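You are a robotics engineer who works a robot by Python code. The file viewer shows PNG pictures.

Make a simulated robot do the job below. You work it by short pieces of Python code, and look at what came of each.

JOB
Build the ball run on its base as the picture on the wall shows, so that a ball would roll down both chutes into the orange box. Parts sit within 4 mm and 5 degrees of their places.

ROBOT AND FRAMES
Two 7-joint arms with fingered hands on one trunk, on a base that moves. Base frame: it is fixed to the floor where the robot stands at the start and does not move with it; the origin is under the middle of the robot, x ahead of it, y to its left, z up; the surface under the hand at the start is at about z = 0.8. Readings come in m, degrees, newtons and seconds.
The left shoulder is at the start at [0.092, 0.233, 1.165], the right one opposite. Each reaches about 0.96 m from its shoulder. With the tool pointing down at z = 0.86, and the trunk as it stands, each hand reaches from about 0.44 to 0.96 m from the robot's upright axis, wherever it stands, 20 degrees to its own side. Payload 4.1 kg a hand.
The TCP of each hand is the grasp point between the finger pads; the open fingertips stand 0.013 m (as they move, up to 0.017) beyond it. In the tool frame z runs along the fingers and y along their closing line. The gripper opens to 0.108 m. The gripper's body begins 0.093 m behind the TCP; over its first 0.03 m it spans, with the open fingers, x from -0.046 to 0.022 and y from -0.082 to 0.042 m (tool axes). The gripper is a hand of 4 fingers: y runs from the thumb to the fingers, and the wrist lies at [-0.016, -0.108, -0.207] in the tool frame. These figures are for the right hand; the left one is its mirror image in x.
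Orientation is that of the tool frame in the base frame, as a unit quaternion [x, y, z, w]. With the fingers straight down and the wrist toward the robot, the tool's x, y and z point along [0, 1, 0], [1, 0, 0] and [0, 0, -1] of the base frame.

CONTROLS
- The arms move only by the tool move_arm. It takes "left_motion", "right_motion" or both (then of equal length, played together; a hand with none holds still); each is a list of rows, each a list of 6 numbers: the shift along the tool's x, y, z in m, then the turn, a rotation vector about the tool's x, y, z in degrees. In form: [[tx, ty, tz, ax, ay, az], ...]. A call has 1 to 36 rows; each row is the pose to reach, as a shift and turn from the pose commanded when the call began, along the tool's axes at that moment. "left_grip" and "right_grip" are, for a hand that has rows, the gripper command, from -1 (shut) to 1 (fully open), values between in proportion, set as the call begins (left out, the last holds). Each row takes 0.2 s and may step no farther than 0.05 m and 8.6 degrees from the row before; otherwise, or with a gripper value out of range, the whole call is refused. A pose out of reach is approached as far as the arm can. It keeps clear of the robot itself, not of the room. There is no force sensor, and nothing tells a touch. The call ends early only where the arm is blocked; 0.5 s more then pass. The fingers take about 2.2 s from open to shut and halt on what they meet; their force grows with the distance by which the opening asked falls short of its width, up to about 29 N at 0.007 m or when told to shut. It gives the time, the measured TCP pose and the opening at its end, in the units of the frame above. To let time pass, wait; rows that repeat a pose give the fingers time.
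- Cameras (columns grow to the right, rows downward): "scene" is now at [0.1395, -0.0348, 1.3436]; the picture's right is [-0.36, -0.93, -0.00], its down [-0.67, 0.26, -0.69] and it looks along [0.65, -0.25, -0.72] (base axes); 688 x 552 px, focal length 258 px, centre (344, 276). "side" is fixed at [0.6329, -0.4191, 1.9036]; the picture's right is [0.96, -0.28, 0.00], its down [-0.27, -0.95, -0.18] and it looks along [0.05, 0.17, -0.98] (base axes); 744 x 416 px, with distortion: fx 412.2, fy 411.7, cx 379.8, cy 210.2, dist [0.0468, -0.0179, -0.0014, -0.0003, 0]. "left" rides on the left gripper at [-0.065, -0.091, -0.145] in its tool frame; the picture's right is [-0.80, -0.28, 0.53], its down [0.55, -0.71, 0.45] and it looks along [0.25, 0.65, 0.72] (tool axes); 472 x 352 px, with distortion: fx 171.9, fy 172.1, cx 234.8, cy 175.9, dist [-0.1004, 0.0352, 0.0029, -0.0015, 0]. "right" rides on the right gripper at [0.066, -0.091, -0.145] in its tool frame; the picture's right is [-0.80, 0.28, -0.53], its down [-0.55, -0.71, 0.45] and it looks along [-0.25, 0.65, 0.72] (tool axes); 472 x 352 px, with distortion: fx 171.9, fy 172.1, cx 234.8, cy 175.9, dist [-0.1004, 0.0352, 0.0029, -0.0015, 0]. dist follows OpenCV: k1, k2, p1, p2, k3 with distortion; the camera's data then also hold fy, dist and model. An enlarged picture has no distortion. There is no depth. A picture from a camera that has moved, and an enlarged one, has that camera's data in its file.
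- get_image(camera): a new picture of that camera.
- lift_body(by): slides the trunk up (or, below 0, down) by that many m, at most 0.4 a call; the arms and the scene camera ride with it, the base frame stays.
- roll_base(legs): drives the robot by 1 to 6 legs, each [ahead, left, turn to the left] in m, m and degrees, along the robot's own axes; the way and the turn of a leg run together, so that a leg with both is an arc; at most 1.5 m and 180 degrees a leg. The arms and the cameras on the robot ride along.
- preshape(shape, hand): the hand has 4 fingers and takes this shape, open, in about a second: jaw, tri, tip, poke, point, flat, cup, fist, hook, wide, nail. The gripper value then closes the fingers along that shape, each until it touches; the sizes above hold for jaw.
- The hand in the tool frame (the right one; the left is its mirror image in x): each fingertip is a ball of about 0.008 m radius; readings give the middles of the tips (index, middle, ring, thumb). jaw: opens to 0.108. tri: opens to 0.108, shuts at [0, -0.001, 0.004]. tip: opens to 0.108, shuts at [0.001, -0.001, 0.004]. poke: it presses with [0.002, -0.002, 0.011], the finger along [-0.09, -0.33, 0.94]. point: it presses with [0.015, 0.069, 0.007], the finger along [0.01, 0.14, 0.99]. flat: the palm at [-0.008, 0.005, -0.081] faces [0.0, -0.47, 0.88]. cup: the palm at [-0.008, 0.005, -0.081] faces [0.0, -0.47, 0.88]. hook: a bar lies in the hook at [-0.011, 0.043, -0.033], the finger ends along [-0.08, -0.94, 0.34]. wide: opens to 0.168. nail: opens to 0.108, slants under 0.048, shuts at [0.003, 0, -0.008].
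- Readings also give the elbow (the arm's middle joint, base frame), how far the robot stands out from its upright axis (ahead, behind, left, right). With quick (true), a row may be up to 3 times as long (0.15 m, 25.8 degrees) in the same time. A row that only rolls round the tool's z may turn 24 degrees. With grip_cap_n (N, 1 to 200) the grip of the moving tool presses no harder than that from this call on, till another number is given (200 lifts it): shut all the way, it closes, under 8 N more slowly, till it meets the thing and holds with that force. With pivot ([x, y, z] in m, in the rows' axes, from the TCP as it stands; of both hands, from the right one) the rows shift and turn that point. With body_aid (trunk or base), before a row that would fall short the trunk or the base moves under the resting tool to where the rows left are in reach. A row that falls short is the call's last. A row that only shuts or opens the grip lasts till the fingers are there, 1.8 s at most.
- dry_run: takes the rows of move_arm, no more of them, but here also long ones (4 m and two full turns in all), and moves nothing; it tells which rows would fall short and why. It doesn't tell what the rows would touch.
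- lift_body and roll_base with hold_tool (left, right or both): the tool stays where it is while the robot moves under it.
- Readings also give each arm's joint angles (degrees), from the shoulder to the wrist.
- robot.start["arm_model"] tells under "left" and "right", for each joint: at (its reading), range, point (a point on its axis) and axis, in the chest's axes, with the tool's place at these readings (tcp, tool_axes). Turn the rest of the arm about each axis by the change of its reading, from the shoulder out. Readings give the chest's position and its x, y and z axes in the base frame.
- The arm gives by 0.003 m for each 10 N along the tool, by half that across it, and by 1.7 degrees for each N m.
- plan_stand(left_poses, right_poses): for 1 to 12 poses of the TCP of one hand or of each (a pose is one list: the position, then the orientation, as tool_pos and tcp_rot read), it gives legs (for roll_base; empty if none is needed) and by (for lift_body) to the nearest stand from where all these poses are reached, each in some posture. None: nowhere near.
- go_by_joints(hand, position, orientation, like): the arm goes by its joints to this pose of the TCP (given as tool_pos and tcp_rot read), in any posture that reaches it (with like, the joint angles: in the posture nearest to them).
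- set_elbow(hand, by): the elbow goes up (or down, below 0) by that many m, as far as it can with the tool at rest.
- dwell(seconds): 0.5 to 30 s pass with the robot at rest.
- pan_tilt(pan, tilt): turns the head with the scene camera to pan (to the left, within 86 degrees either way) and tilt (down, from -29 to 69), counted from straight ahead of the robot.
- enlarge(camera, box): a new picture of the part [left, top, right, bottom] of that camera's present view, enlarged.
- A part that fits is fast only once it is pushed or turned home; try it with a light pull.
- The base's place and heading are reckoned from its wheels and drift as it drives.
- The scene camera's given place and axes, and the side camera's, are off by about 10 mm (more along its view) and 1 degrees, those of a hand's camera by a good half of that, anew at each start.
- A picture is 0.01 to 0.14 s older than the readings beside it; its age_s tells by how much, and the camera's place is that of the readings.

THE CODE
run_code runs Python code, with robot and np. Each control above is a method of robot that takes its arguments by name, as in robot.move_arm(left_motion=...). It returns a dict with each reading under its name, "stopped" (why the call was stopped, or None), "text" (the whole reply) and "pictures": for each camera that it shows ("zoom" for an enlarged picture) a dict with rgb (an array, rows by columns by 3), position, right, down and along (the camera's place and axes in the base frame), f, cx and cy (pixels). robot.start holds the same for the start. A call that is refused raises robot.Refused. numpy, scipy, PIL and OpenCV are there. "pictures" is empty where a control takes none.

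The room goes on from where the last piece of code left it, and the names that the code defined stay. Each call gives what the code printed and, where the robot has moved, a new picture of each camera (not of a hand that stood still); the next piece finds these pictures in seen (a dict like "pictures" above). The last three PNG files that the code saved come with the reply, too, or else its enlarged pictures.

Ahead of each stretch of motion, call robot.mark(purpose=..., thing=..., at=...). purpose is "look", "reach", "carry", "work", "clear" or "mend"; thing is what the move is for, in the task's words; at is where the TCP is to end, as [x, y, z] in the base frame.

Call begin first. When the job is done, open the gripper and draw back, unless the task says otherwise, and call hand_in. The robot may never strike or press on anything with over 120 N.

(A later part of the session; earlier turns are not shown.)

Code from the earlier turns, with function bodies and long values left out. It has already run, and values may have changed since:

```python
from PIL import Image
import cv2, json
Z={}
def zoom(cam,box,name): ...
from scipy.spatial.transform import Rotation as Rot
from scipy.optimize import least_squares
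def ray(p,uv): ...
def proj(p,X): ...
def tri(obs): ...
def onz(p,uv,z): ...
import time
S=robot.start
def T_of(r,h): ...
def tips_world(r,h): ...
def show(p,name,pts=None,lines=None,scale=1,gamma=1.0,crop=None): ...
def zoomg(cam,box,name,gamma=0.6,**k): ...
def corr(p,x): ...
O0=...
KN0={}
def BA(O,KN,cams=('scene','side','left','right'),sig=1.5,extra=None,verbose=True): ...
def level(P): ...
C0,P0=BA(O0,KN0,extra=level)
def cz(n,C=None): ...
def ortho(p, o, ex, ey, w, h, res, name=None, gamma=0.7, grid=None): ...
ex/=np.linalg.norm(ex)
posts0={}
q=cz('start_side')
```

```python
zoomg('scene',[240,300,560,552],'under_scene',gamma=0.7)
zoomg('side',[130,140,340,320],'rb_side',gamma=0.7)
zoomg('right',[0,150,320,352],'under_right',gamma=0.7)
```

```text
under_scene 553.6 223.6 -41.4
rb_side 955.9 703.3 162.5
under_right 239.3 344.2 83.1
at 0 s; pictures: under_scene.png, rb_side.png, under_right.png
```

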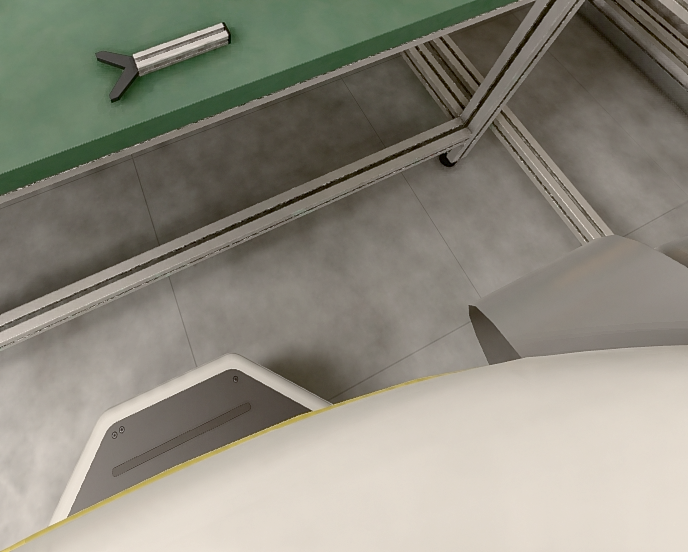

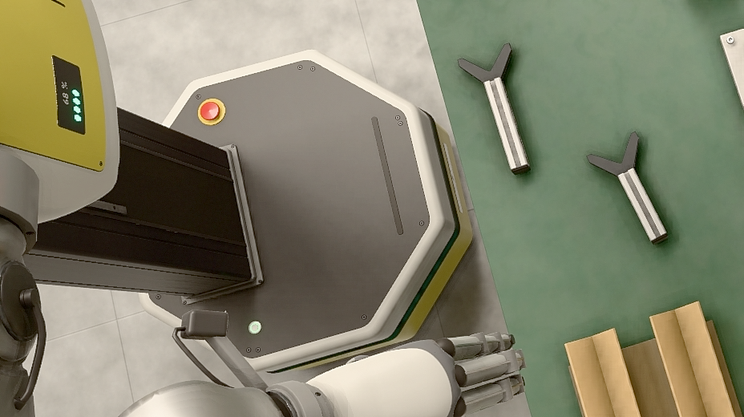

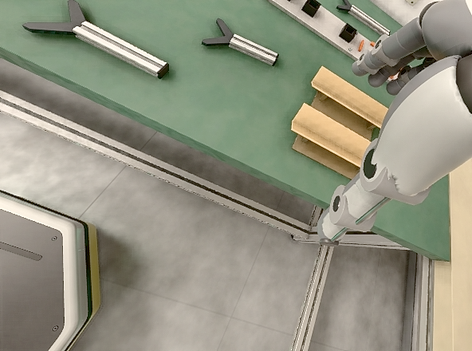

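```python
print('base screw',tri([(cz('under_scene'),(236,379)),(cz('rb_side'),(421,223)),(cz('under_right'),(54,238))]))
print('base screw',tri([(cz('under_scene'),(122,430)),(cz('rb_side'),(400,123))]))
print('bumper',tri([(cz('under_right'),(96,226)),(cz('rb_side'),(472,236))]))
print('foot',onz(cz('under_scene'),(447,163),0.0),onz(cz('under_right'),(293,236),0.0))
for z in (0.1,0.15,0.2,0.25):
    print(z,onz(cz('under_scene'),(0,348),z),onz(cz('under_scene'),(450,147),z),onz(cz('under_right'),(0,112),z),onz(cz('under_right'),(290,231),z))
print('leg top',onz(cz('start_scene'),(536,266),0.8),onz(cz('start_scene'),(0,446),0.8))
print('other bar',[onz(cz('under_scene'),(590,242),z) for z in (0.05,0.15)],[onz(cz('under_scene'),(500,125),z) for z in (0.05,0.15)])
print('other table',[onz(cz('start_scene'),uv,0.8) for uv in [(545,264),(688,392),(428,178)]])
```

```text
base screw (array([ 0.2307, -0.1042,  0.2581]), [3.5, 0.8, 4.3])
base screw (array([0.2363, 0.0785, 0.261 ]), [0.9, 0.9])
bumper (array([ 0.2606, -0.1124,  0.0021]), [5.0, 5.0])
foot [ 0.4729 -0.7651  0.    ] [ 0.4627 -0.7766  0.    ]
0.1 [0.4463 0.2818 0.1   ] [ 0.477  -0.7413  0.1   ] [0.4252 0.2868 0.1   ] [ 0.4622 -0.7185  0.1   ]
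0.15 [0.4337 0.2688 0.15  ] [ 0.4632 -0.7131  0.15  ] [0.4205 0.2594 0.15  ] [ 0.4558 -0.7005  0.15  ]
0.2 [0.421  0.2559 0.2   ] [ 0.4493 -0.685   0.2   ] [0.4157 0.2321 0.2   ] [ 0.4494 -0.6825  0.2   ]
0.25 [0.4083 0.243  0.25  ] [ 0.4354 -0.6568  0.25  ] [0.411  0.2048 0.25  ] [ 0.4429 -0.6645  0.25  ]
leg top [ 0.4479 -0.7838  0.8   ] [0.4375 0.5009 0.8   ]
other bar [array([ 0.2039, -0.9219,  0.05  ]), array([ 0.1983, -0.8539,  0.15  ])] [array([ 0.4948, -0.9225,  0.05  ]), array([ 0.4667, -0.8544,  0.15  ])]
other table [array([ 0.4448, -0.8169,  0.8   ]), array([ 0.0594, -0.7684,  0.8   ]), array([ 1.0547, -0.7998,  0.8   ])]
at 0 s; pictures: none, as the robot has not moved
```

```python
AM=S['arm_model']
def fk(h,q,allp=False):
    m=AM[h];R=np.eye(3);t=np.zeros(3);pts=[];axs=[]
    for i in range(7):
        a=np.array(m['axis'][i]);a/=np.linalg.norm(a);p=np.array(m['point'][i])
        pts.append(R@p+t);axs.append(R@a)
        Ri=Rot.from_rotvec(a*np.radians(q[i]-m['at'][i])).as_matrix()
        t=R@(p-Ri@p)+t;R=R@Ri
    P=R@np.array(m['tcp'])+t;Rt=R@np.array(m['tool_axes']).T
    return (P,Rt,np.array(pts),np.array(axs)) if allp else (P,Rt)
def ik(h,P,Rt,q0,it=200,wn=0.0):
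    m=AM[h];lo,hi=np.array(m['range']).T;q=np.array(q0,float)
    for k in range(it):
        p,R,pts,axs=fk(h,q,True)
        e=np.r_[P-p,0.3*Rot.from_matrix(Rt@R.T).as_rotvec()]
        if np.linalg.norm(e)<2e-4 and (wn==0 or k>30):break
        J=np.vstack([np.cross(axs,p-pts).T,0.3*axs.T])
        Ji=J.T@np.linalg.inv(J@J.T+1e-4*np.eye(6))
        dq=Ji@e
        if wn:
            u=(q-(lo+hi)/2)/((hi-lo)/2);dq+=(np.eye(7)-Ji@J)@(-wn*u**5)
        dq*=min(1,0.2/max(1e-9,np.abs(dq).max()))
        q=np.clip(q+np.degrees(dq),lo+1,hi-1)
    return q,np.linalg.norm(e),np.minimum(q-lo,hi-q)
def frame(y,z):
    y=np.array(y,float);z=np.array(z,float);z/=np.linalg.norm(z);y-=z*(y@z);y/=np.linalg.norm(y)
    return np.stack([np.cross(y,z),y,z],1)
def pickR(u,al):
    u=np.array([u[0],u[1],0.]);u/=np.linalg.norm(u);n=np.cross(u,[0,0,1]);n*=np.sign(n[0]);a=np.radians(al)
    return frame(n,-np.cos(a)*np.array([0,0,1.])-np.sin(a)*u)
th=np.radians(1.75);bx=np.array([np.cos(th),np.sin(th),0]);by=np.array([-np.sin(th),np.cos(th),0]);ez=np.array([0,0,1.])
def placeR(h,al):
    a=np.radians(al);s=1 if h=='right' else -1
    return frame(bx,s*np.cos(a)*by-np.sin(a)*ez)
sock=[np.array([0.803,-0.122]),np.array([0.8065,-0.2315]),np.array([0.808,-0.2966]),np.array([0.8117,-0.406])]
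def poses(al):
    L=[]
    for nm,h,k,ln,g in [('A','left',0,.165,.115),('C','right',1,.140,.10),('N1','right',2,.112,.085),('N2','right',3,.087,.065)]:
        hd,ft=posts0[nm];u=(hd-ft)/np.linalg.norm(hd-ft)
        p=hd-u*(ln-g);p[2]=0.818
        L.append((nm+' pick',h,p,pickR(u,al)));L.append((nm+' place',h,np.r_[sock[k],0.812+g],placeR(h,al)))
    D=frame(bx,-ez)
    L+=[('box pick','right',np.array([0.745,0.058,0.865]),D),('box pick','left',np.array([0.745,0.058,0.865]),D),('box place','right',np.array([0.815,-0.524,0.877]),D),('box place','left',np.array([0.815,-0.524,0.877]),D),
        ('ch near','right',np.array([0.526,-0.485,0.84]),D),('ch far','right',np.array([0.622,-0.483,0.84]),D),
        ('ch lo','right',np.array([0.81,-0.351,0.945]),pickR(by,-12.6)),('ch hi','right',np.array([0.805,-0.177,1.0]),pickR(by,-12.6))]
    return L
for st in [(0.12,-0.2,1.143),(0.12,-0.2,1.05),(0.12,-0.3,1.143),(0.10,-0.25,1.143)]:
    print('stand',st)
    for nm,h,p,R in poses(18):
        q0=AM['left']['at'] if h=='left' else [50,50,50,90,-110,60,-120]
        if h=='right': q0=AM['right']['at']
        q,e,mg=ik(h,p-np.array(st),R,q0,wn=0.3)
        el=fk(h,q,True)[2][3]+np.array(st)
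        print('  %-10s %-5s e=%.3f'%(nm,h,e),q.round(0),'margin',mg.min().round(0),'elbow',el.round(2))
```

```text
stand (0.12, -0.2, 1.143)
  A pick     left  e=0.004 [  86.   -2.  -85.    3. -111.   51. -158.] margin 1.0 elbow [ 0.56 -0.11  1.1 ]
  A place    left  e=0.000 [  33.   40.  -30.   86.  -85.   29. -147.] margin 25.0 elbow [0.42 0.25 0.91]
  C pick     right e=0.397 [ -65.  146.   44.   72. -105.   28. -110.] margin 1.0 elbow [ 0.41 -0.68  1.33]
  C place    right e=0.350 [-65. 146.  35.  88. -79. -51. -85.] margin 1.0 elbow [ 0.41 -0.68  1.32]
  N1 pick    right e=0.658 [ -65.  146.   72.  143. -108.   97.    7.] margin 1.0 elbow [ 0.41 -0.67  1.34]
  N1 place   right e=0.000 [  28.   30.  -16.   78.  -85.   44. -162.] margin 10.0 elbow [ 0.4  -0.6   0.87]
  N2 pick    right e=0.363 [ -65.  146.   63.  127. -130.   74.  -59.] margin 1.0 elbow [ 0.41 -0.67  1.33]
  N2 place   right e=0.018 [  25.   27.    2.   69.  -85.   60. -171.] margin 1.0 elbow [ 0.39 -0.6   0.85]
  box pick   right e=0.639 [ -65.  146.   71.  107. -117.   67.  -44.] margin 1.0 elbow [ 0.41 -0.67  1.34]
  box pick   left  e=0.000 [  77.   70.  -83.  106. -123.   56. -112.] margin 38.0 elbow [0.46 0.33 1.19]
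  box place  right e=0.133 [ -65.  146.   39.   80.  -71.   15. -147.] margin 1.0 elbow [ 0.41 -0.68  1.32]
  box place  left  e=0.034 [  98.  -22.  -28.    3. -163.   62. -126.] margin 1.0 elbow [ 0.49 -0.23  1.16]
  ch near    right e=0.000 [  22.   82.  -32.  142. -136.   72. -113.] margin 2.0 elbow [ 0.29 -0.81  1.1 ]
  ch far     right e=0.000 [  44.   79.  -52.  127. -132.   65. -116.] margin 17.0 elbow [ 0.36 -0.79  1.12]
  ch lo      right e=0.171 [ -65.  146.   48.   87.  -75.   19. -125.] margin 1.0 elbow [ 0.41 -0.68  1.33]
  ch hi      right e=0.307 [-60. 146.  61.  90. -90.  34. -98.] margin 1.0 elbow [ 0.4  -0.67  1.35]
stand (0.12, -0.2, 1.05)
  A pick     left  e=0.000 [  94.    7.  -92.   17. -103.   59. -153.] margin 15.0 elbow [ 0.58 -0.07  1.07]
  A place    left  e=0.000 [  44.   51.  -38.   92.  -85.   26. -131.] margin 41.0 elbow [0.45 0.29 0.91]
  C pick     right e=0.335 [ -65.  146.   47.   69.  -89.   33. -131.] margin 1.0 elbow [ 0.41 -0.68  1.23]
  C place    right e=0.249 [-65. 146.  42.  87. -89. -38. -73.] margin 1.0 elbow [ 0.41 -0.68  1.23]
  N1 pick    right e=0.463 [ -53.  146.   77.  133. -100.   81.  -36.] margin 1.0 elbow [ 0.38 -0.66  1.29]
  N1 place   right e=0.222 [-65. 146.  38.  83. -97. -43. -66.] margin 1.0 elbow [ 0.41 -0.68  1.23]
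  N2 pick    right e=0.281 [ -61.  146.   68.  124. -116.   70.  -75.] margin 1.0 elbow [ 0.4  -0.67  1.26]
  N2 place   right e=0.000 [  29.   37.   -4.   77.  -82.   57. -161.] margin 11.0 elbow [ 0.4  -0.65  0.8 ]
  box pick   right e=0.580 [ -59.  146.   74.  101. -105.   62.  -61.] margin 1.0 elbow [ 0.4  -0.66  1.27]
  box pick   left  e=0.000 [  85.   74.  -81.  106. -112.   61. -119.] margin 38.0 elbow [0.44 0.33 1.14]
  box place  right e=0.050 [ -65.  146.   45.   80.  -66.   27. -155.] margin 1.0 elbow [ 0.41 -0.68  1.23]
  box place  left  e=0.021 [ 101.  -20.  -28.   14. -161.   74. -127.] margin 3.0 elbow [ 0.49 -0.22  1.08]
  ch near    right e=0.010 [  40.   93.  -36.  143. -118.   70. -111.] margin 1.0 elbow [ 0.29 -0.81  1.1 ]
  ch far     right e=0.000 [ -50.  141.   40.  122. -114.   35.  -99.] margin 6.0 elbow [ 0.36 -0.69  1.27]
  ch lo      right e=0.127 [ -60.  146.   53.   84.  -64.   30. -137.] margin 1.0 elbow [ 0.4  -0.67  1.25]
  ch hi      right e=0.278 [ -55.  146.   63.   84.  -74.   40. -114.] margin 1.0 elbow [ 0.39 -0.66  1.28]
stand (0.12, -0.3, 1.143)
  A pick     left  e=0.000 [  87.   19.  -98.   31. -107.   50. -146.] margin 26.0 elbow [ 0.59 -0.08  1.13]
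  A place    left  e=0.000 [  25.   36.  -10.   82.  -83.   47. -160.] margin 12.0 elbow [0.38 0.15 0.88]
  C pick     right e=0.460 [ -65.  146.   50.   77. -111.   38.  -98.] margin 1.0 elbow [ 0.41 -0.78  1.33]
  C place    right e=0.426 [-65. 146.  38.  95. -65. -53. -98.] margin 1.0 elbow [ 0.41 -0.78  1.32]
  N1 pick    right e=0.758 [ -65.  146.   75.  138. -100.   94.   14.] margin 1.0 elbow [ 0.41 -0.77  1.34]
  N1 place   right e=0.393 [-65. 146.  35.  91. -74. -54. -91.] margin 1.0 elbow [ 0.41 -0.78  1.32]
  N2 pick    right e=0.484 [ -65.  146.   67.  127. -124.   81.  -48.] margin 1.0 elbow [ 0.41 -0.77  1.34]
  N2 place   right e=0.000 [  27.   27.  -12.   75.  -86.   47. -167.] margin 5.0 elbow [ 0.39 -0.69  0.85]
  box pick   right e=0.759 [ -65.  146.   74.  108. -116.   74.  -33.] margin 1.0 elbow [ 0.41 -0.77  1.34]
  box pick   left  e=0.000 [  71.   80.  -82.  101. -116.   46. -128.] margin 43.0 elbow [0.4  0.27 1.2 ]
  box place  right e=0.195 [ -65.  146.   44.   85.  -94.   21. -114.] margin 1.0 elbow [ 0.41 -0.78  1.33]
  box place  left  e=0.000 [ 100.   -2.  -94.   39. -105.   62. -108.] margin 21.0 elbow [ 0.55 -0.23  1.18]
  ch near    right e=0.114 [ -65.  146.   55.  141. -143.   62.  -53.] margin 1.0 elbow [ 0.41 -0.78  1.33]
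  ch far     right e=0.126 [ -65.  146.   53.  124. -136.   47.  -65.] margin 1.0 elbow [ 0.41 -0.78  1.33]
  ch lo      right e=0.264 [-64. 146.  55.  90. -93.  26. -99.] margin 1.0 elbow [ 0.41 -0.77  1.33]
  ch hi      right e=0.411 [-60. 146.  66.  91. -97.  40. -83.] margin 1.0 elbow [ 0.4  -0.77  1.35]
stand (0.1, -0.25, 1.143)
  A pick     left  e=0.005 [  85.    3.  -83.    3. -110.   48. -162.] margin 1.0 elbow [ 0.55 -0.13  1.1 ]
  A place    left  e=0.000 [  30.   36.  -17.   80.  -84.   41. -157.] margin 15.0 elbow [0.39 0.19 0.89]
  C pick     right e=0.447 [ -65.  146.   46.   72. -106.   31. -106.] margin 1.0 elbow [ 0.39 -0.73  1.33]
  C place    right e=0.402 [-65. 146.  37.  89. -74. -51. -89.] margin 1.0 elbow [ 0.39 -0.73  1.32]
  N1 pick    right e=0.673 [ -65.  146.   73.  137. -106.   94.   -0.] margin 1.0 elbow [ 0.39 -0.72  1.34]
  N1 place   right e=0.378 [-65. 146.  34.  84. -81. -54. -82.] margin 1.0 elbow [ 0.39 -0.73  1.32]
  N2 pick    right e=0.421 [ -65.  146.   64.  124. -127.   75.  -57.] margin 1.0 elbow [ 0.39 -0.72  1.33]
  N2 place   right e=0.010 [  28.   26.   -4.   68.  -86.   55. -171.] margin 1.0 elbow [ 0.39 -0.63  0.86]
  box pick   right e=0.703 [ -65.  146.   72.  105. -117.   69.  -41.] margin 1.0 elbow [ 0.39 -0.72  1.34]
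  box pick   left  e=0.000 [  75.   73.  -84.  100. -118.   50. -122.] margin 44.0 elbow [0.42 0.29 1.19]
  box place  right e=0.181 [ -65.  146.   40.   79.  -76.   16. -136.] margin 1.0 elbow [ 0.39 -0.73  1.32]
  box place  left  e=0.009 [  98.  -20.  -82.    3. -108.   59. -129.] margin 1.0 elbow [ 0.47 -0.28  1.13]
  ch near    right e=0.000 [  42.   75.  -50.  142. -138.   79. -105.] margin 2.0 elbow [ 0.35 -0.83  1.09]
  ch far     right e=0.082 [ -65.  146.   49.  119. -135.   40.  -73.] margin 1.0 elbow [ 0.39 -0.73  1.33]
  ch lo      right e=0.235 [ -65.  146.   50.   85.  -80.   21. -117.] margin 1.0 elbow [ 0.39 -0.73  1.33]
  ch hi      right e=0.373 [-61. 146.  63.  87. -92.  36. -93.] margin 1.0 elbow [ 0.38 -0.72  1.35]
at 0 s; pictures: none, as the robot has not moved
```

```python
print(AM['left']['axis'],AM['right']['axis'])
p,R=fk('right',AM['left']['at']);print(p,R)
def nullscan(h,P,R,q0):
    q,e,mg=ik(h,P,R,q0)
    if e>1e-3: return []
    out=[q];lo,hi=np.array(AM[h]['range']).T
    for sg in (1,-1):
        qq=q.copy();prev=None
        for k in range(40):
            p,Rr,pts,axs=fk(h,qq,True);J=np.vstack([np.cross(axs,p-pts).T,0.3*axs.T]);n=np.linalg.svd(J)[2][-1]
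            n=n*sg if prev is None else n*np.sign(n@prev);prev=n
            qq,e,mg=ik(h,P,R,qq+8*n,it=20)
            if e>1e-3 or mg.min()<1.5:break
            out=out+[qq] if sg==1 else [qq]+out
    return out
def margin(h,q):
    lo,hi=np.array(AM[h]['range']).T;return np.minimum(q-lo,hi-q).min()
def report(st,al,sel=None):
    print('stand',st,al)
    for nm,h,p,R in poses(al):
        if sel and not any(s in nm for s in sel):continue
        L=nullscan(h,p-np.array(st),R,[60,45,-60,90,-110,55,-130])
        if not L: print('  %-10s %-5s none'%(nm,h));continue
        el=np.array([fk(h,q,True)[2][3]+np.array(st) for q in L]);mg=np.array([margin(h,q) for q in L]);ok=(mg>8)
        i=mg.argmax()
        print('  %-10s %-5s'%(nm,h),L[i].round(0),'mg',mg[i].round(0),'el',el[i].round(2),'z range',(el[ok,2].min().round(2),el[ok,2].max().round(2)) if ok.any() else None)
for st in [(0.12,-0.25,1.143),(0.12,-0.25,1.25)]: report(st,20)
```

```text
[[0.001, -0.9558, -0.294], [-0.0219, -0.294, 0.9556], [-0.9065, -0.3973, -0.143], [0.2042, -0.1159, -0.972], [-0.3914, 0.9005, -0.1896], [0.719, 0.4278, 0.5478], [-0.6066, 0.0016, 0.795]] [[-0.001, -0.9549, 0.297], [-0.9849, 0.0524, 0.1651], [-0.0485, -0.9984, 0.0278], [-0.4874, 0.048, 0.8718], [0.7171, 0.5916, 0.3684], [-0.475, 0.8017, -0.3627], [0.6058, -0.001, -0.7956]]
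[ 0.6665 -0.0261 -0.0928] [[-0.0002  1.      0.0062]
 [ 1.      0.0002 -0.0009]
 [-0.0009  0.0062 -1.    ]]
stand (0.12, -0.25, 1.143) 20
  A pick     left  [  81.   10.  -65.   23. -137.   58. -152.] mg 20.0 el [ 0.58 -0.08  1.1 ] z range (np.float64(1.08), np.float64(1.13))
  A place    left  [  28.   37.  -17.   85.  -88.   41. -152.] mg 20.0 el [0.39 0.2  0.89] z range (np.float64(0.82), np.float64(0.97))
  C pick     right [  90.   33. -107.   55. -110.   48. -133.] mg 39.0 el [ 0.59 -0.55  1.18] z range (np.float64(1.03), np.float64(1.22))
  C place    right [  42.   36.  -43.   82.  -89.   23. -141.] mg 31.0 el [ 0.47 -0.66  0.93] z range (np.float64(0.82), np.float64(1.0))
  N1 pick    right [ 102.   -6.  -94.   95. -113.   98.  -67.] mg 17.0 el [ 0.54 -0.29  1.18] z range (np.float64(1.14), np.float64(1.3))
  N1 place   right [  32.   31.  -25.   80.  -89.   37. -155.] mg 17.0 el [ 0.42 -0.65  0.88] z range (np.float64(0.82), np.float64(0.95))
  N2 pick    right [ 108.   17. -111.  108. -120.   75.  -74.] mg 36.0 el [ 0.57 -0.42  1.26] z range (np.float64(1.06), np.float64(1.35))
  N2 place   right [  26.   26.   -3.   74.  -89.   55. -169.] mg 3.0 el [ 0.39 -0.64  0.85] z range None
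  box pick   right [  97.  -12.  -80.   37. -120.   69. -107.] mg 11.0 el [ 0.53 -0.27  1.15] z range (np.float64(1.08), np.float64(1.2))
  box pick   left  [  88.   74. -102.  104. -119.   44. -113.] mg 40.0 el [0.44 0.28 1.24] z range (np.float64(0.9), np.float64(1.33))
  box place  right [  86.   66.  -97.   89. -109.   42. -127.] mg 45.0 el [ 0.48 -0.74  1.22] z range (np.float64(0.94), np.float64(1.32))
  box place  left  [  96.  -14.  -72.   18. -123.   65. -120.] mg 9.0 el [ 0.52 -0.24  1.14] z range (np.float64(1.12), np.float64(1.15))
  ch near    right none
  ch far     right [  31.   61.  -30.  128. -137.   84. -125.] mg 16.0 el [ 0.37 -0.8   1.  ] z range (np.float64(0.82), np.float64(1.35))
  ch lo      right [  93.   55.  -93.   91. -105.   46. -112.] mg 53.0 el [ 0.53 -0.68  1.25] z range (np.float64(0.92), np.float64(1.37))
  ch hi      right [ 101.   35.  -86.   80. -105.   58. -103.] mg 57.0 el [ 0.57 -0.54  1.26] z range (np.float64(1.0), np.float64(1.4))
stand (0.12, -0.25, 1.25) 20
  A pick     left  none
  A place    left  none
  C pick     right [  79.   25. -103.   43. -117.   43. -133.] mg 39.0 el [ 0.58 -0.53  1.2 ] z range (np.float64(1.1), np.float64(1.24))
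  C place    right [  28.   18.  -23.   69.  -91.   34. -169.] mg 3.0 el [ 0.4  -0.57  0.94] z range None
  N1 pick    right [  82.   -9.  -97.   87. -132.  102.  -73.] mg 13.0 el [ 0.53 -0.31  1.16] z range (np.float64(1.14), np.float64(1.24))
  N1 place   right none
  N2 pick    right [  92.   12. -112.  100. -133.   78.  -74.] mg 31.0 el [ 0.59 -0.42  1.26] z range (np.float64(1.11), np.float64(1.34))
  N2 place   right none
  box pick   right [  82.  -20.  -66.   26. -144.   64. -112.] mg 3.0 el [ 0.5  -0.25  1.17] z range None
  box pick   left  [  67.   68.  -87.   99. -132.   45. -110.] mg 32.0 el [0.45 0.28 1.25] z range (np.float64(0.98), np.float64(1.37))
  box place  right [  78.   59.  -99.   84. -120.   36. -118.] mg 44.0 el [ 0.5  -0.73  1.27] z range (np.float64(1.01), np.float64(1.36))
  box place  left  none
  ch near    right [   6.   55.  -27.  136. -156.   79. -128.] mg 8.0 el [ 0.25 -0.79  1.03] z range None
  ch far     right [  37.   64.  -56.  122. -149.   68. -112.] mg 15.0 el [ 0.38 -0.8   1.13] z range (np.float64(0.95), np.float64(1.31))
  ch lo      right [  86.   50.  -95.   88. -117.   40. -103.] mg 47.0 el [ 0.55 -0.66  1.3 ] z range (np.float64(0.98), np.float64(1.42))
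  ch hi      right [  96.   31.  -95.   79. -112.   49.  -95.] mg 52.0 el [ 0.59 -0.52  1.33] z range (np.float64(1.07), np.float64(1.44))
at 0 s; pictures: none, as the robot has not moved
```

```python
def best(h,p,R,st,yaw=0,q0=[60,45,-60,90,-110,55,-130]):
    Rz=Rot.from_euler('z',yaw,degrees=True).as_matrix()
    L=nullscan(h,Rz.T@(p-np.array(st)),Rz.T@R,q0)
    if not L: 
        L=nullscan(h,Rz.T@(p-np.array(st)),Rz.T@R,[25,35,-10,80,-88,50,-150])
    if not L: return None
    el=np.array([Rz@fk(h,q,True)[2][3]+np.array(st) for q in L]);mg=np.array([margin(h,q) for q in L]);ok=mg>5
    if not ok.any(): return None
    i=np.where(ok)[0][el[ok,2].argmax()]
    return el[i],L[i],mg.max()
import itertools
t=time.time()
for al in (20,):
  PS={nm+h[0]:(h,p,R) for nm,h,p,R in poses(al)}
  for x,y,z,yaw in itertools.product([0.0,0.12],[-0.1,-0.2,-0.3],[0.95,1.05,1.143],[0]):
    s=''
    for k in ['N2 placer','N1 placer','N1 pickr','A pickl','C pickr','ch nearr']:
        b=best(*PS[k],(x,y,z),yaw)
        s+=' | %s '%k[:7]+('none' if b is None else 'z%.2f mg%2.0f'%(b[0][2],b[2]))
    print(al,x,y,z,yaw,s)
print(time.time()-t)
```

```text
20 0.0 -0.1 0.95 0  | N2 plac none | N1 plac z0.86 mg 9 | N1 pick z1.30 mg34 | A pickl none | C pickr none | ch near z1.13 mg27
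20 0.0 -0.1 1.05 0  | N2 plac none | N1 plac none | N1 pick z1.33 mg34 | A pickl none | C pickr none | ch near z1.23 mg28
20 0.0 -0.1 1.143 0  | N2 plac none | N1 plac none | N1 pick z1.34 mg37 | A pickl none | C pickr none | ch near z1.32 mg30
20 0.0 -0.2 0.95 0  | N2 plac z0.82 mg 6 | N1 plac z0.90 mg18 | N1 pick z1.27 mg38 | A pickl none | C pickr none | ch near z1.20 mg23
20 0.0 -0.2 1.05 0  | N2 plac none | N1 plac z0.88 mg 7 | N1 pick z1.31 mg33 | A pickl none | C pickr none | ch near z1.29 mg21
20 0.0 -0.2 1.143 0  | N2 plac none | N1 plac none | N1 pick z1.33 mg29 | A pickl none | C pickr none | ch near z1.34 mg22
20 0.0 -0.3 0.95 0  | N2 plac z0.88 mg15 | N1 plac z0.93 mg26 | N1 pick z1.23 mg27 | A pickl none | C pickr none | ch near z1.26 mg21
20 0.0 -0.3 1.05 0  | N2 plac none | N1 plac z0.93 mg14 | N1 pick z1.27 mg22 | A pickl none | C pickr none | ch near z1.34 mg19
20 0.0 -0.3 1.143 0  | N2 plac none | N1 plac none | N1 pick z1.28 mg18 | A pickl none | C pickr none | ch near z1.37 mg20
20 0.12 -0.1 0.95 0  | N2 plac z0.83 mg14 | N1 plac z0.91 mg27 | N1 pick z1.32 mg19 | A pickl none | C pickr z1.15 mg14 | ch near z1.23 mg13
20 0.12 -0.1 1.05 0  | N2 plac none | N1 plac z0.90 mg16 | N1 pick z1.35 mg21 | A pickl none | C pickr z1.20 mg23 | ch near z1.33 mg11
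20 0.12 -0.1 1.143 0  | N2 plac none | N1 plac none | N1 pick z1.35 mg25 | A pickl none | C pickr z1.23 mg29 | ch near z1.28 mg13
20 0.12 -0.2 0.95 0  | N2 plac z0.89 mg24 | N1 plac z0.95 mg39 | N1 pick z1.30 mg32 | A pickl z1.04 mg13 | C pickr z1.16 mg24 | ch near none
20 0.12 -0.2 1.05 0  | N2 plac z0.87 mg12 | N1 plac z0.96 mg27 | N1 pick z1.33 mg27 | A pickl z1.08 mg16 | C pickr z1.20 mg32 | ch near none
20 0.12 -0.2 1.143 0  | N2 plac none | N1 plac z0.92 mg12 | N1 pick z1.34 mg21 | A pickl none | C pickr z1.23 mg37 | ch near none
20 0.12 -0.3 0.95 0  | N2 plac z0.93 mg35 | N1 plac z0.99 mg54 | N1 pick z1.26 mg24 | A pickl z1.10 mg20 | C pickr z1.15 mg29 | ch near none
20 0.12 -0.3 1.05 0  | N2 plac z0.92 mg22 | N1 plac z0.99 mg44 | N1 pick z1.30 mg17 | A pickl z1.15 mg26 | C pickr z1.19 mg36 | ch near none
20 0.12 -0.3 1.143 0  | N2 plac z0.89 mg 7 | N1 plac z0.98 mg24 | N1 pick z1.28 mg12 | A pickl z1.16 mg27 | C pickr z1.22 mg40 | ch near none
19.200615882873535
at 0 s; pictures: none, as the robot has not moved
```

```python
al=24
PS={nm+h[0]:(h,p,R) for nm,h,p,R in poses(al)}
PS['ch nearl']=('left',)+PS['ch nearr'][1:];PS['ch hil']=('left',)+PS['ch hir'][1:];PS['ch farl']=('left',)+PS['ch farr'][1:]
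for st in [(0.12,-0.3,1.05),(0.12,-0.3,1.09),(0.12,-0.34,1.06),(0.10,-0.32,1.05),(0.13,-0.32,1.02)]:
    print(st)
    for k in PS:
        b=best(*PS[k],st)
        print('   %-11s'%k,'none' if b is None else (b[0].round(2),b[1].round(0),b[2].round(0)))
zoomg('scene',[500,150,688,420],'other_tab',gamma=0.8)
```

```text
23,  1.29]), array([ 145.,  -17., -114.,   84.,  -69.,   63.,  -78.]), np.float64(12.0))
   N1 placer   (array([ 0.51, -0.76,  1.03]), array([  64.,   52.,  -80.,   90.,  -43.,   -0., -163.]), np.float64(42.0))
   N2 pickr    (array([ 0.41, -0.28,  1.33]), array([ 144.,   -7., -135.,  100.,  -84.,   37.,  -76.]), np.float64(35.0))
   N2 placer   (array([ 0.44, -0.8 ,  0.96]), array([  45.,   54.,  -54.,   85.,  -53.,   19., -167.]), np.float64(19.0))
   box pickr   none
   box pickl   (array([0.42, 0.19, 1.3 ]), array([ 118.,   72., -141.,  100., -102.,   24., -119.]), np.float64(42.0))
   box placer  (array([ 0.51, -0.67,  1.31]), array([ 119.,   51., -141.,   90.,  -88.,   21., -118.]), np.float64(48.0))
   box placel  (array([ 0.51, -0.28,  1.22]), array([ 121.,   -6., -139.,   43.,  -48.,   44., -115.]), np.float64(24.0))
   ch nearr    none
   ch farr     (array([ 0.49, -0.63,  1.36]), array([ 127.,   45., -140.,  131., -138.,   42.,  -49.]), np.float64(14.0))
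   ch lor      (array([ 0.51, -0.58,  1.35]), array([ 127.,   38., -141.,   89.,  -65.,   16., -118.]), np.float64(55.0))
   ch hir      (array([ 0.49, -0.45,  1.36]), array([ 134.,   19., -139.,   75.,  -42.,   25., -122.]), np.float64(52.0))
   ch nearl    (array([ 0.35, -0.35,  1.35]), array([ 155.,  -10., -125.,   99.,  -72.,   31.,  -55.]), np.float64(28.0))
   ch hil      (array([ 0.48, -0.04,  1.39]), array([ 134.,   37., -140.,   86.,  -73.,   42., -121.]), np.float64(44.0))
   ch farl     (array([ 0.4 , -0.33,  1.33]), array([ 146.,   -9., -136.,   88.,  -64.,   27.,  -73.]), np.float64(33.0))
(0.12, -0.34, 1.06)
   A pickl     (array([ 0.58, -0.13,  1.15]), array([ 104.,   20., -139.,   40.,  -69.,   42., -147.]), np.float64(26.0))
   A placel    (array([0.39, 0.22, 0.97]), array([  41.,   67.,  -44.,   88.,  -50.,   28., -164.]), np.float64(23.0))
   C pickr     (array([ 0.57, -0.52,  1.19]), array([ 110.,   17., -139.,   50.,  -74.,   43., -135.]), np.float64(37.0))
   C placer    (array([ 0.57, -0.7 ,  1.13]), array([  91.,   43.,  -91.,   92., -157.,   13.,  -26.]), np.float64(50.0))
   N1 pickr    (array([ 0.37, -0.26,  1.26]), array([ 147.,  -18., -112.,   76.,  -64.,   67.,  -85.]), np.float64(9.0))
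   N1 placer   (array([ 0.54, -0.76,  1.07]), array([  79.,   50.,  -90.,   87.,  -85.,   -1., -108.]), np.float64(57.0))
   N2 pickr    (array([ 0.4 , -0.31,  1.31]), array([ 147.,   -7., -134.,   95.,  -73.,   38.,  -87.]), np.float64(33.0))
   N2 placer   (array([ 0.47, -0.84,  0.98]), array([  56.,   57.,  -68.,   89.,  -47.,   11., -164.]), np.float64(29.0))
   box pickr   none
   box pickl   (array([0.39, 0.19, 1.26]), array([ 119.,   80., -140.,   98.,  -90.,   26., -138.]), np.float64(33.0))
   box placer  (array([ 0.5 , -0.69,  1.3 ]), array([ 122.,   48., -140.,   90.,  -83.,   25., -118.]), np.float64(51.0))
   box placel  (array([ 0.51, -0.29,  1.24]), array([ 125.,    1., -138.,   54.,  -50.,   41., -114.]), np.float64(32.0))
   ch nearr    none
   ch farr     (array([ 0.48, -0.6 ,  1.36]), array([ 135.,   37., -141.,  129., -132.,   36.,  -45.]), np.float64(15.0))
   ch lor      (array([ 0.5 , -0.6 ,  1.33]), array([ 130.,   35., -139.,   86.,  -59.,   20., -120.]), np.float64(58.0))
   ch hir      (array([ 0.48, -0.45,  1.34]), array([ 137.,   14., -142.,   70.,  -30.,   28., -129.]), np.float64(47.0))
   ch nearl    (array([ 0.35, -0.36,  1.35]), array([ 157.,   -4., -125.,  106.,  -76.,   29.,  -53.]), np.float64(34.0))
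   ch hil      (array([ 0.46, -0.04,  1.37]), array([ 136.,   43., -140.,   87.,  -72.,   43., -127.]), np.float64(44.0))
   ch farl     (array([ 0.4 , -0.34,  1.33]), array([ 149.,   -3., -136.,   96.,  -68.,   26.,  -71.]), np.float64(39.0))
(0.1, -0.32, 1.05)
   A pickl     (array([ 0.57, -0.13,  1.11]), array([ 101.,   16., -138.,   28.,  -64.,   46., -155.]), np.float64(18.0))
   A placel    (array([0.4 , 0.23, 0.99]), array([  49.,   67.,  -54.,   87.,  -43.,   24., -167.]), np.float64(24.0))
   C pickr     (array([ 0.56, -0.51,  1.17]), array([ 108.,   18., -139.,   46.,  -71.,   43., -142.]), np.float64(32.0))
   C placer    (array([ 0.54, -0.68,  1.14]), array([  94.,   44.,  -94.,   89., -158.,    8.,  -23.]), np.float64(62.0))
   N1 pickr    (array([ 0.32, -0.24,  1.27]), array([ 153.,  -17., -119.,   80.,  -56.,   58.,  -89.]), np.float64(14.0))
   N1 placer   (array([ 0.51, -0.76,  1.02]), array([  72.,   51.,  -85.,   88.,  -39.,    0., -160.]), np.float64(47.0))
   N2 pickr    (array([ 0.39, -0.31,  1.31]), array([ 147.,   -4., -136.,   96.,  -74.,   37.,  -89.]), np.float64(37.0))
   N2 placer   (array([ 0.45, -0.81,  0.96]), array([  54.,   56.,  -63.,   85.,  -46.,   16., -166.]), np.float64(25.0))
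   box pickr   none
   box pickl   (array([0.39, 0.19, 1.26]), array([ 119.,   75., -140.,   95.,  -86.,   26., -137.]), np.float64(34.0))
   box placer  (array([ 0.48, -0.69,  1.28]), array([ 121.,   50., -139.,   86.,  -76.,   25., -129.]), np.float64(45.0))
   box placel  (array([ 0.5 , -0.28,  1.2 ]), array([ 122.,   -2., -139.,   43.,  -45.,   46., -121.]), np.float64(27.0))
   ch nearr    none
   ch farr     (array([ 0.45, -0.63,  1.35]), array([ 133.,   45., -141.,  126., -126.,   36.,  -59.]), np.float64(18.0))
   ch lor      (array([ 0.48, -0.6 ,  1.32]), array([ 128.,   38., -139.,   84.,  -53.,   21., -129.]), np.float64(56.0))
   ch hir      (array([ 0.47, -0.45,  1.32]), array([ 134.,   18., -139.,   67.,  -33.,   30., -131.]), np.float64(49.0))
   ch nearl    (array([ 0.33, -0.34,  1.34]), array([ 156.,   -4., -127.,  102.,  -69.,   30.,  -62.]), np.float64(33.0))
   ch hil      (array([ 0.45, -0.04,  1.35]), array([ 135.,   39., -140.,   81.,  -67.,   44., -131.]), np.float64(44.0))
   ch farl     (array([ 0.38, -0.33,  1.32]), array([ 149.,   -5., -140.,   91.,  -55.,   24.,  -84.]), np.float64(38.0))
(0.13, -0.32, 1.02)
   A pickl     (array([ 0.59, -0.12,  1.15]), array([ 109.,   20., -138.,   44.,  -69.,   45., -146.]), np.float64(27.0))
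   A placel    (array([0.41, 0.25, 0.99]), array([  52.,   74.,  -57.,   95.,  -40.,   20., -165.]), np.float64(31.0))
   C pickr     (array([ 0.57, -0.52,  1.18]), array([ 114.,   22., -138.,   57.,  -75.,   43., -135.]), np.float64(37.0))
   C placer    (array([ 0.56, -0.69,  1.13]), array([  97.,   47.,  -94.,   97., -156.,   13.,  -21.]), np.float64(52.0))
   N1 pickr    (array([ 0.3 , -0.24,  1.27]), array([ 164.,  -16., -120.,   85.,  -44.,   54.,  -95.]), np.float64(14.0))
   N1 placer   (array([ 0.54, -0.77,  1.06]), array([  81.,   55.,  -90.,   92.,  -73.,    0., -118.]), np.float64(53.0))
   N2 pickr    (array([ 0.39, -0.32,  1.31]), array([ 152.,   -2., -133.,  101.,  -73.,   38.,  -89.]), np.float64(37.0))
   N2 placer   (array([ 0.47, -0.84,  0.97]), array([  59.,   63.,  -70.,   94.,  -42.,   10., -164.]), np.float64(34.0))
   box pickr   none
   box pickl   (array([0.38, 0.21, 1.23]), array([ 124.,   81., -139.,  101.,  -89.,   32., -137.]), np.float64(34.0))
   box placer  (array([ 0.49, -0.7 ,  1.28]), array([ 125.,   54., -139.,   92.,  -80.,   28., -125.]), np.float64(47.0))
   box placel  (array([ 0.5 , -0.28,  1.22]), array([ 130.,   -1., -141.,   53.,  -41.,   43., -119.]), np.float64(31.0))
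   ch nearr    none
   ch farr     (array([ 0.45, -0.65,  1.34]), array([ 138.,   49., -140.,  131., -122.,   37.,  -62.]), np.float64(13.0))
   ch lor      (array([ 0.49, -0.6 ,  1.31]), array([ 133.,   40., -139.,   89.,  -56.,   23., -125.]), np.float64(57.0))
   ch hir      (array([ 0.47, -0.45,  1.32]), array([ 140.,   19., -141.,   73.,  -29.,   30., -131.]), np.float64(51.0))
   ch nearl    (array([ 0.33, -0.33,  1.33]), array([ 161.,   -1., -125.,  105.,  -64.,   30.,  -65.]), np.float64(34.0))
   ch hil      (array([ 0.46, -0.03,  1.34]), array([ 140.,   42., -139.,   86.,  -68.,   47., -129.]), np.float64(44.0))
   ch farl     (array([ 0.38, -0.32,  1.31]), array([ 154.,   -2., -137.,   96.,  -54.,   26.,  -83.]), np.float64(39.0))
other_tab 526.4 -15.3 257.6
at 0 s; pictures: other_tab.png
```

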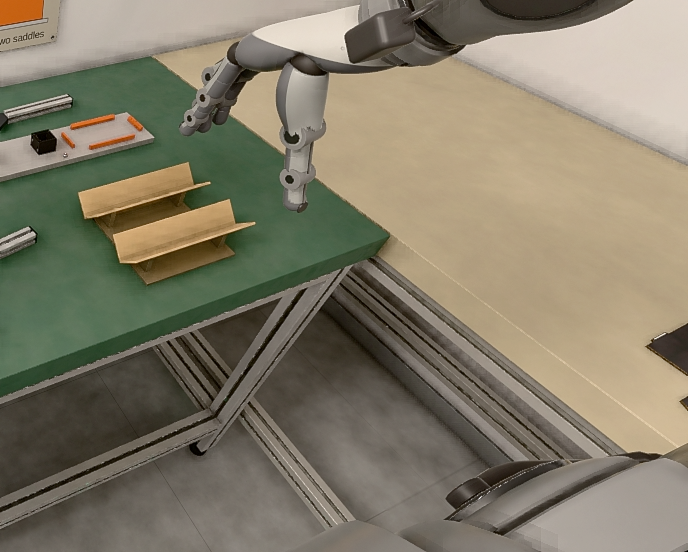

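```python
robot.mark(purpose='look',thing='side table, room for the right elbow',at=list(S['right_tool_pos']))
r=robot.pan_tilt(pan=-65,tilt=40)
print(r['text'])
```

```text
clock: 1.5
left_tool_pos: [0.6754, 0.0259, 1.0442]
left_tcp_rot: [0.707, 0.707, 0.0, -0.001]
left_finger_gap: 0.1077
left_shape: jaw
left_fingertips: [[-0.0092, 0.061, 0.0041], [0.0096, 0.0623, 0.0041], [0.0282, 0.0618, -0.0001], [0.0067, -0.0612, 0.0025]]
left_joint angles: [91.1, 42.0, -64.1, 88.6, -115.8, 85.0, -115.3]
left_elbow: [0.4525, 0.3549, 1.224]
right_tool_pos: [0.4093, -0.3863, 1.0679]
right_tcp_rot: [0.707, 0.707, -0.001, -0.003]
right_finger_gap: 0.1076
right_shape: jaw
right_fingertips: [[0.0099, 0.0612, 0.0045], [-0.0107, 0.062, 0.004], [-0.028, 0.0624, 0.0009], [-0.0071, -0.0608, 0.0017]]
right_joint angles: [-10.1, 91.3, 38.7, 127.9, -92.6, 81.8, -143.4]
right_elbow: [0.0769, -0.6221, 1.1696]
trunk travel left (down, up): [-0.65, 0.29]
robot x, y, heading: [-0.0058, 0.0016, 0.2]
stands out: [0.756, 0.289, 0.426, 0.697]
chest position: [0.0044, -0.0005, 1.1428]
chest axes: [[1.0, 0.0, -0.0034], [0.0, 1.0, 0.0016], [0.0034, -0.0016, 1.0]]
head pan, tilt: [-65.0, 40.0]
at 2 s; pictures: scene, side
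```

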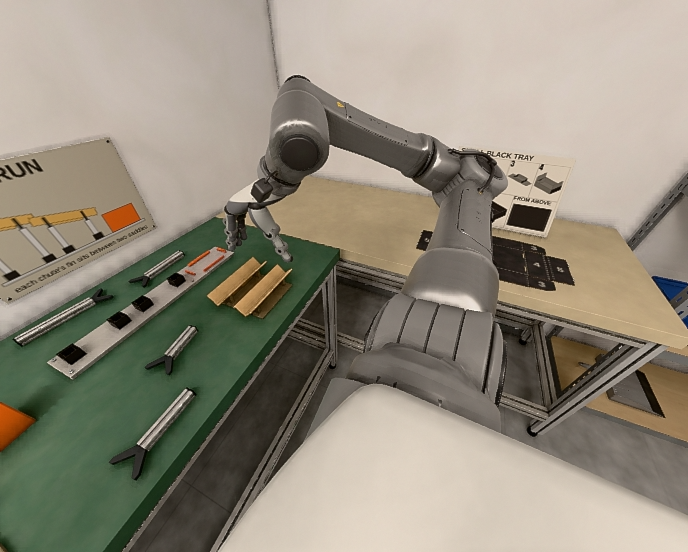

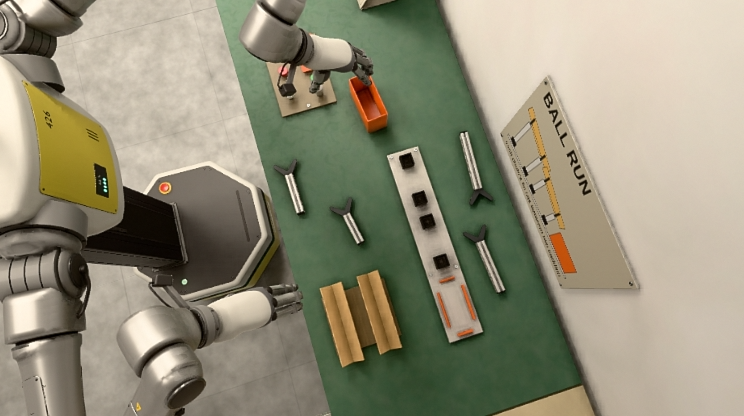

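```python
p=seen['scene'];p['cam']='scene';Z['pan65']=p;q=cz('pan65')
for uv in [(548,237),(497,228),(340,257),(686,347),(616,227),(574,284)]: print(uv,onz(q,uv,0.8))
zoomg('scene',[40,285,165,385],'k1_scene',gamma=0.6)
zoomg('scene',[160,235,300,325],'k2_scene',gamma=0.6)
```

```text
(548, 237) [-0.282  -1.2568  0.8   ]
(497, 228) [-0.0929 -1.245   0.8   ]
(340, 257) [ 0.4192 -0.7656  0.8   ]
(686, 347) [-0.537  -0.8016  0.8   ]
(616, 227) [-0.5581 -1.4805  0.8   ]
(574, 284) [-0.3245 -0.962   0.8   ]
k1_scene 1417.2 1673.2 -48.7
k2_scene 1265.4 904.2 256.3
at 2 s; pictures: k1_scene.png, k2_scene.png
```

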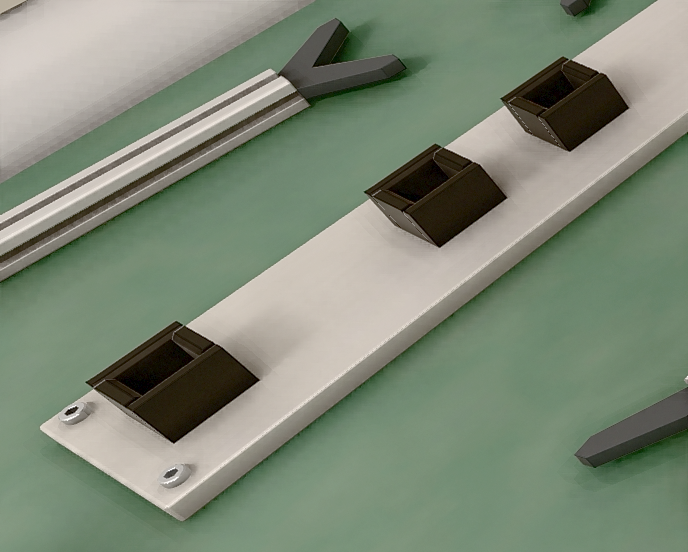

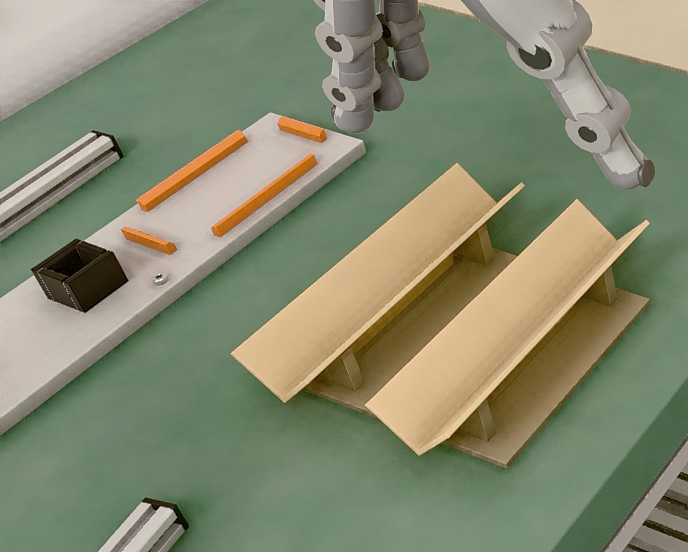

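```python
robot.mark(purpose='reach',thing='tallest post (take the working stand)',at=[0.796,-0.286,0.954])
r=robot.roll_base(legs=[[0.12,-0.312,0]])
print(r['stopped'],r['robot x, y, heading'])
r=robot.lift_body(by=-0.09)
r=robot.pan_tilt(pan=0,tilt=42)
print(r['text']);R1=r
```

```text
None [0.1193, -0.3159, 0.2]
clock: 7.5
left_tool_pos: [0.7911, -0.2909, 0.9542]
left_tcp_rot: [0.707, 0.707, 0.0, -0.001]
left_finger_gap: 0.1077
left_shape: jaw
left_fingertips: [[-0.0092, 0.061, 0.0041], [0.0096, 0.0623, 0.0041], [0.0282, 0.0618, -0.0001], [0.0067, -0.0612, 0.0025]]
left_joint angles: [90.8, 41.9, -63.9, 88.6, -116.1, 85.0, -115.3]
left_elbow: [0.5662, 0.0384, 1.1327]
right_tool_pos: [0.5255, -0.7024, 0.9773]
right_tcp_rot: [0.707, 0.707, 0.0, -0.003]
right_finger_gap: 0.1076
right_shape: jaw
right_fingertips: [[0.0099, 0.0612, 0.0045], [-0.0107, 0.062, 0.004], [-0.028, 0.0624, 0.0009], [-0.0071, -0.0608, 0.0017]]
right_joint angles: [-10.1, 91.0, 38.4, 128.0, -92.9, 81.8, -143.5]
right_elbow: [0.1903, -0.9371, 1.0797]
trunk travel left (down, up): [-0.56, 0.38]
robot x, y, heading: [0.1192, -0.3158, 0.2]
stands out: [0.756, 0.289, 0.426, 0.697]
chest position: [0.1205, -0.3183, 1.0558]
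chest axes: [[1.0, 0.0005, -0.0034], [-0.0005, 1.0, 0.0015], [0.0034, -0.0015, 1.0]]
head pan, tilt: [0.0, 41.9]
at 8 s; pictures: scene, right, left, side
```

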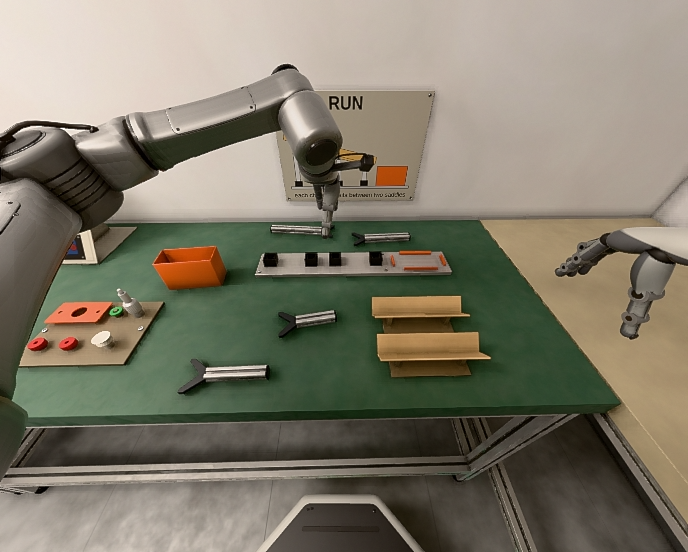

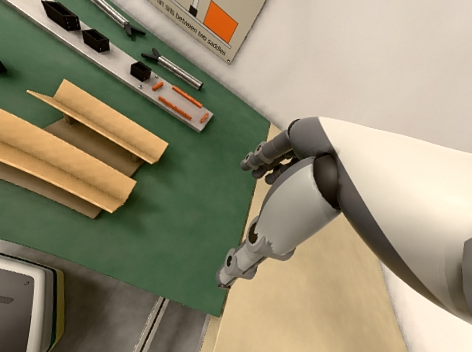

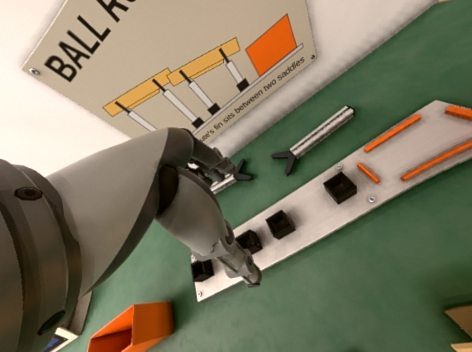

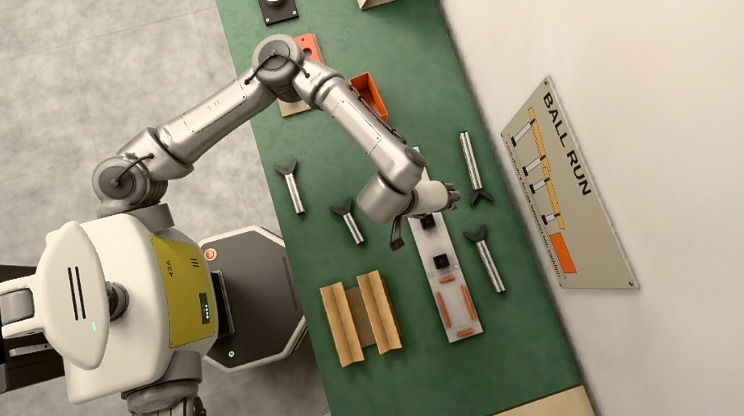

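```python
for p in Z.values(): p.setdefault('ep',0)
def zoomg(cam,box,name,gamma=0.6,save=True,**k):
    r=robot.enlarge(camera=cam,box=[int(b) for b in box])
    p=r['pictures']['zoom'];p['cam']=cam;p['ep']=1;Z[name]=p
    if save: show(p,name,gamma=gamma,**k)
    return p
for c,p in seen.items():
    p['cam']=c;p['ep']=1;Z['st1_'+c]=p
zoomg('scene',[245,210,355,290],'e1_sA',gamma=0.55)
zoomg('scene',[345,210,460,290],'e1_sB',gamma=0.55)
zoomg('scene',[365,285,495,385],'e1_sC',gamma=0.8)
```

```text
at 8 s; pictures: e1_sA.png, e1_sB.png, e1_sC.png
```

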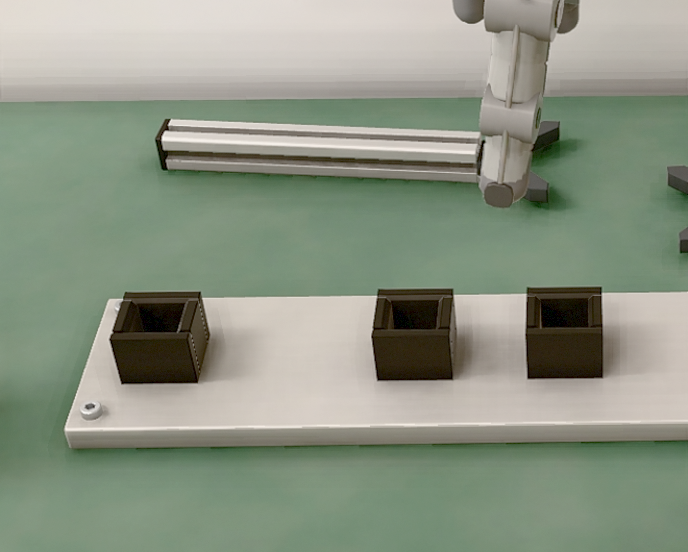

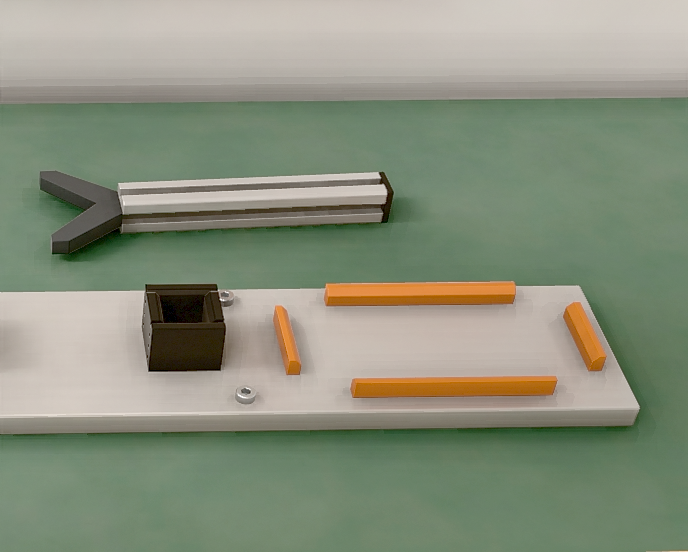

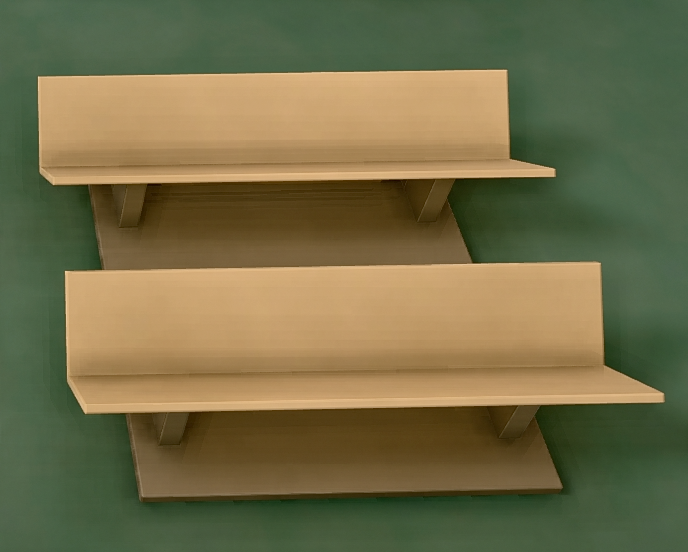

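```python
zoomg('left',[180,160,400,320],'e1_lA',gamma=0.55)
zoomg('right',[30,0,230,145],'e1_rA',gamma=0.55)
zoomg('right',[0,70,200,230],'e1_rB',gamma=0.8)
```

```text
at 8 s; pictures: e1_lA.png, e1_rA.png, e1_rB.png
```

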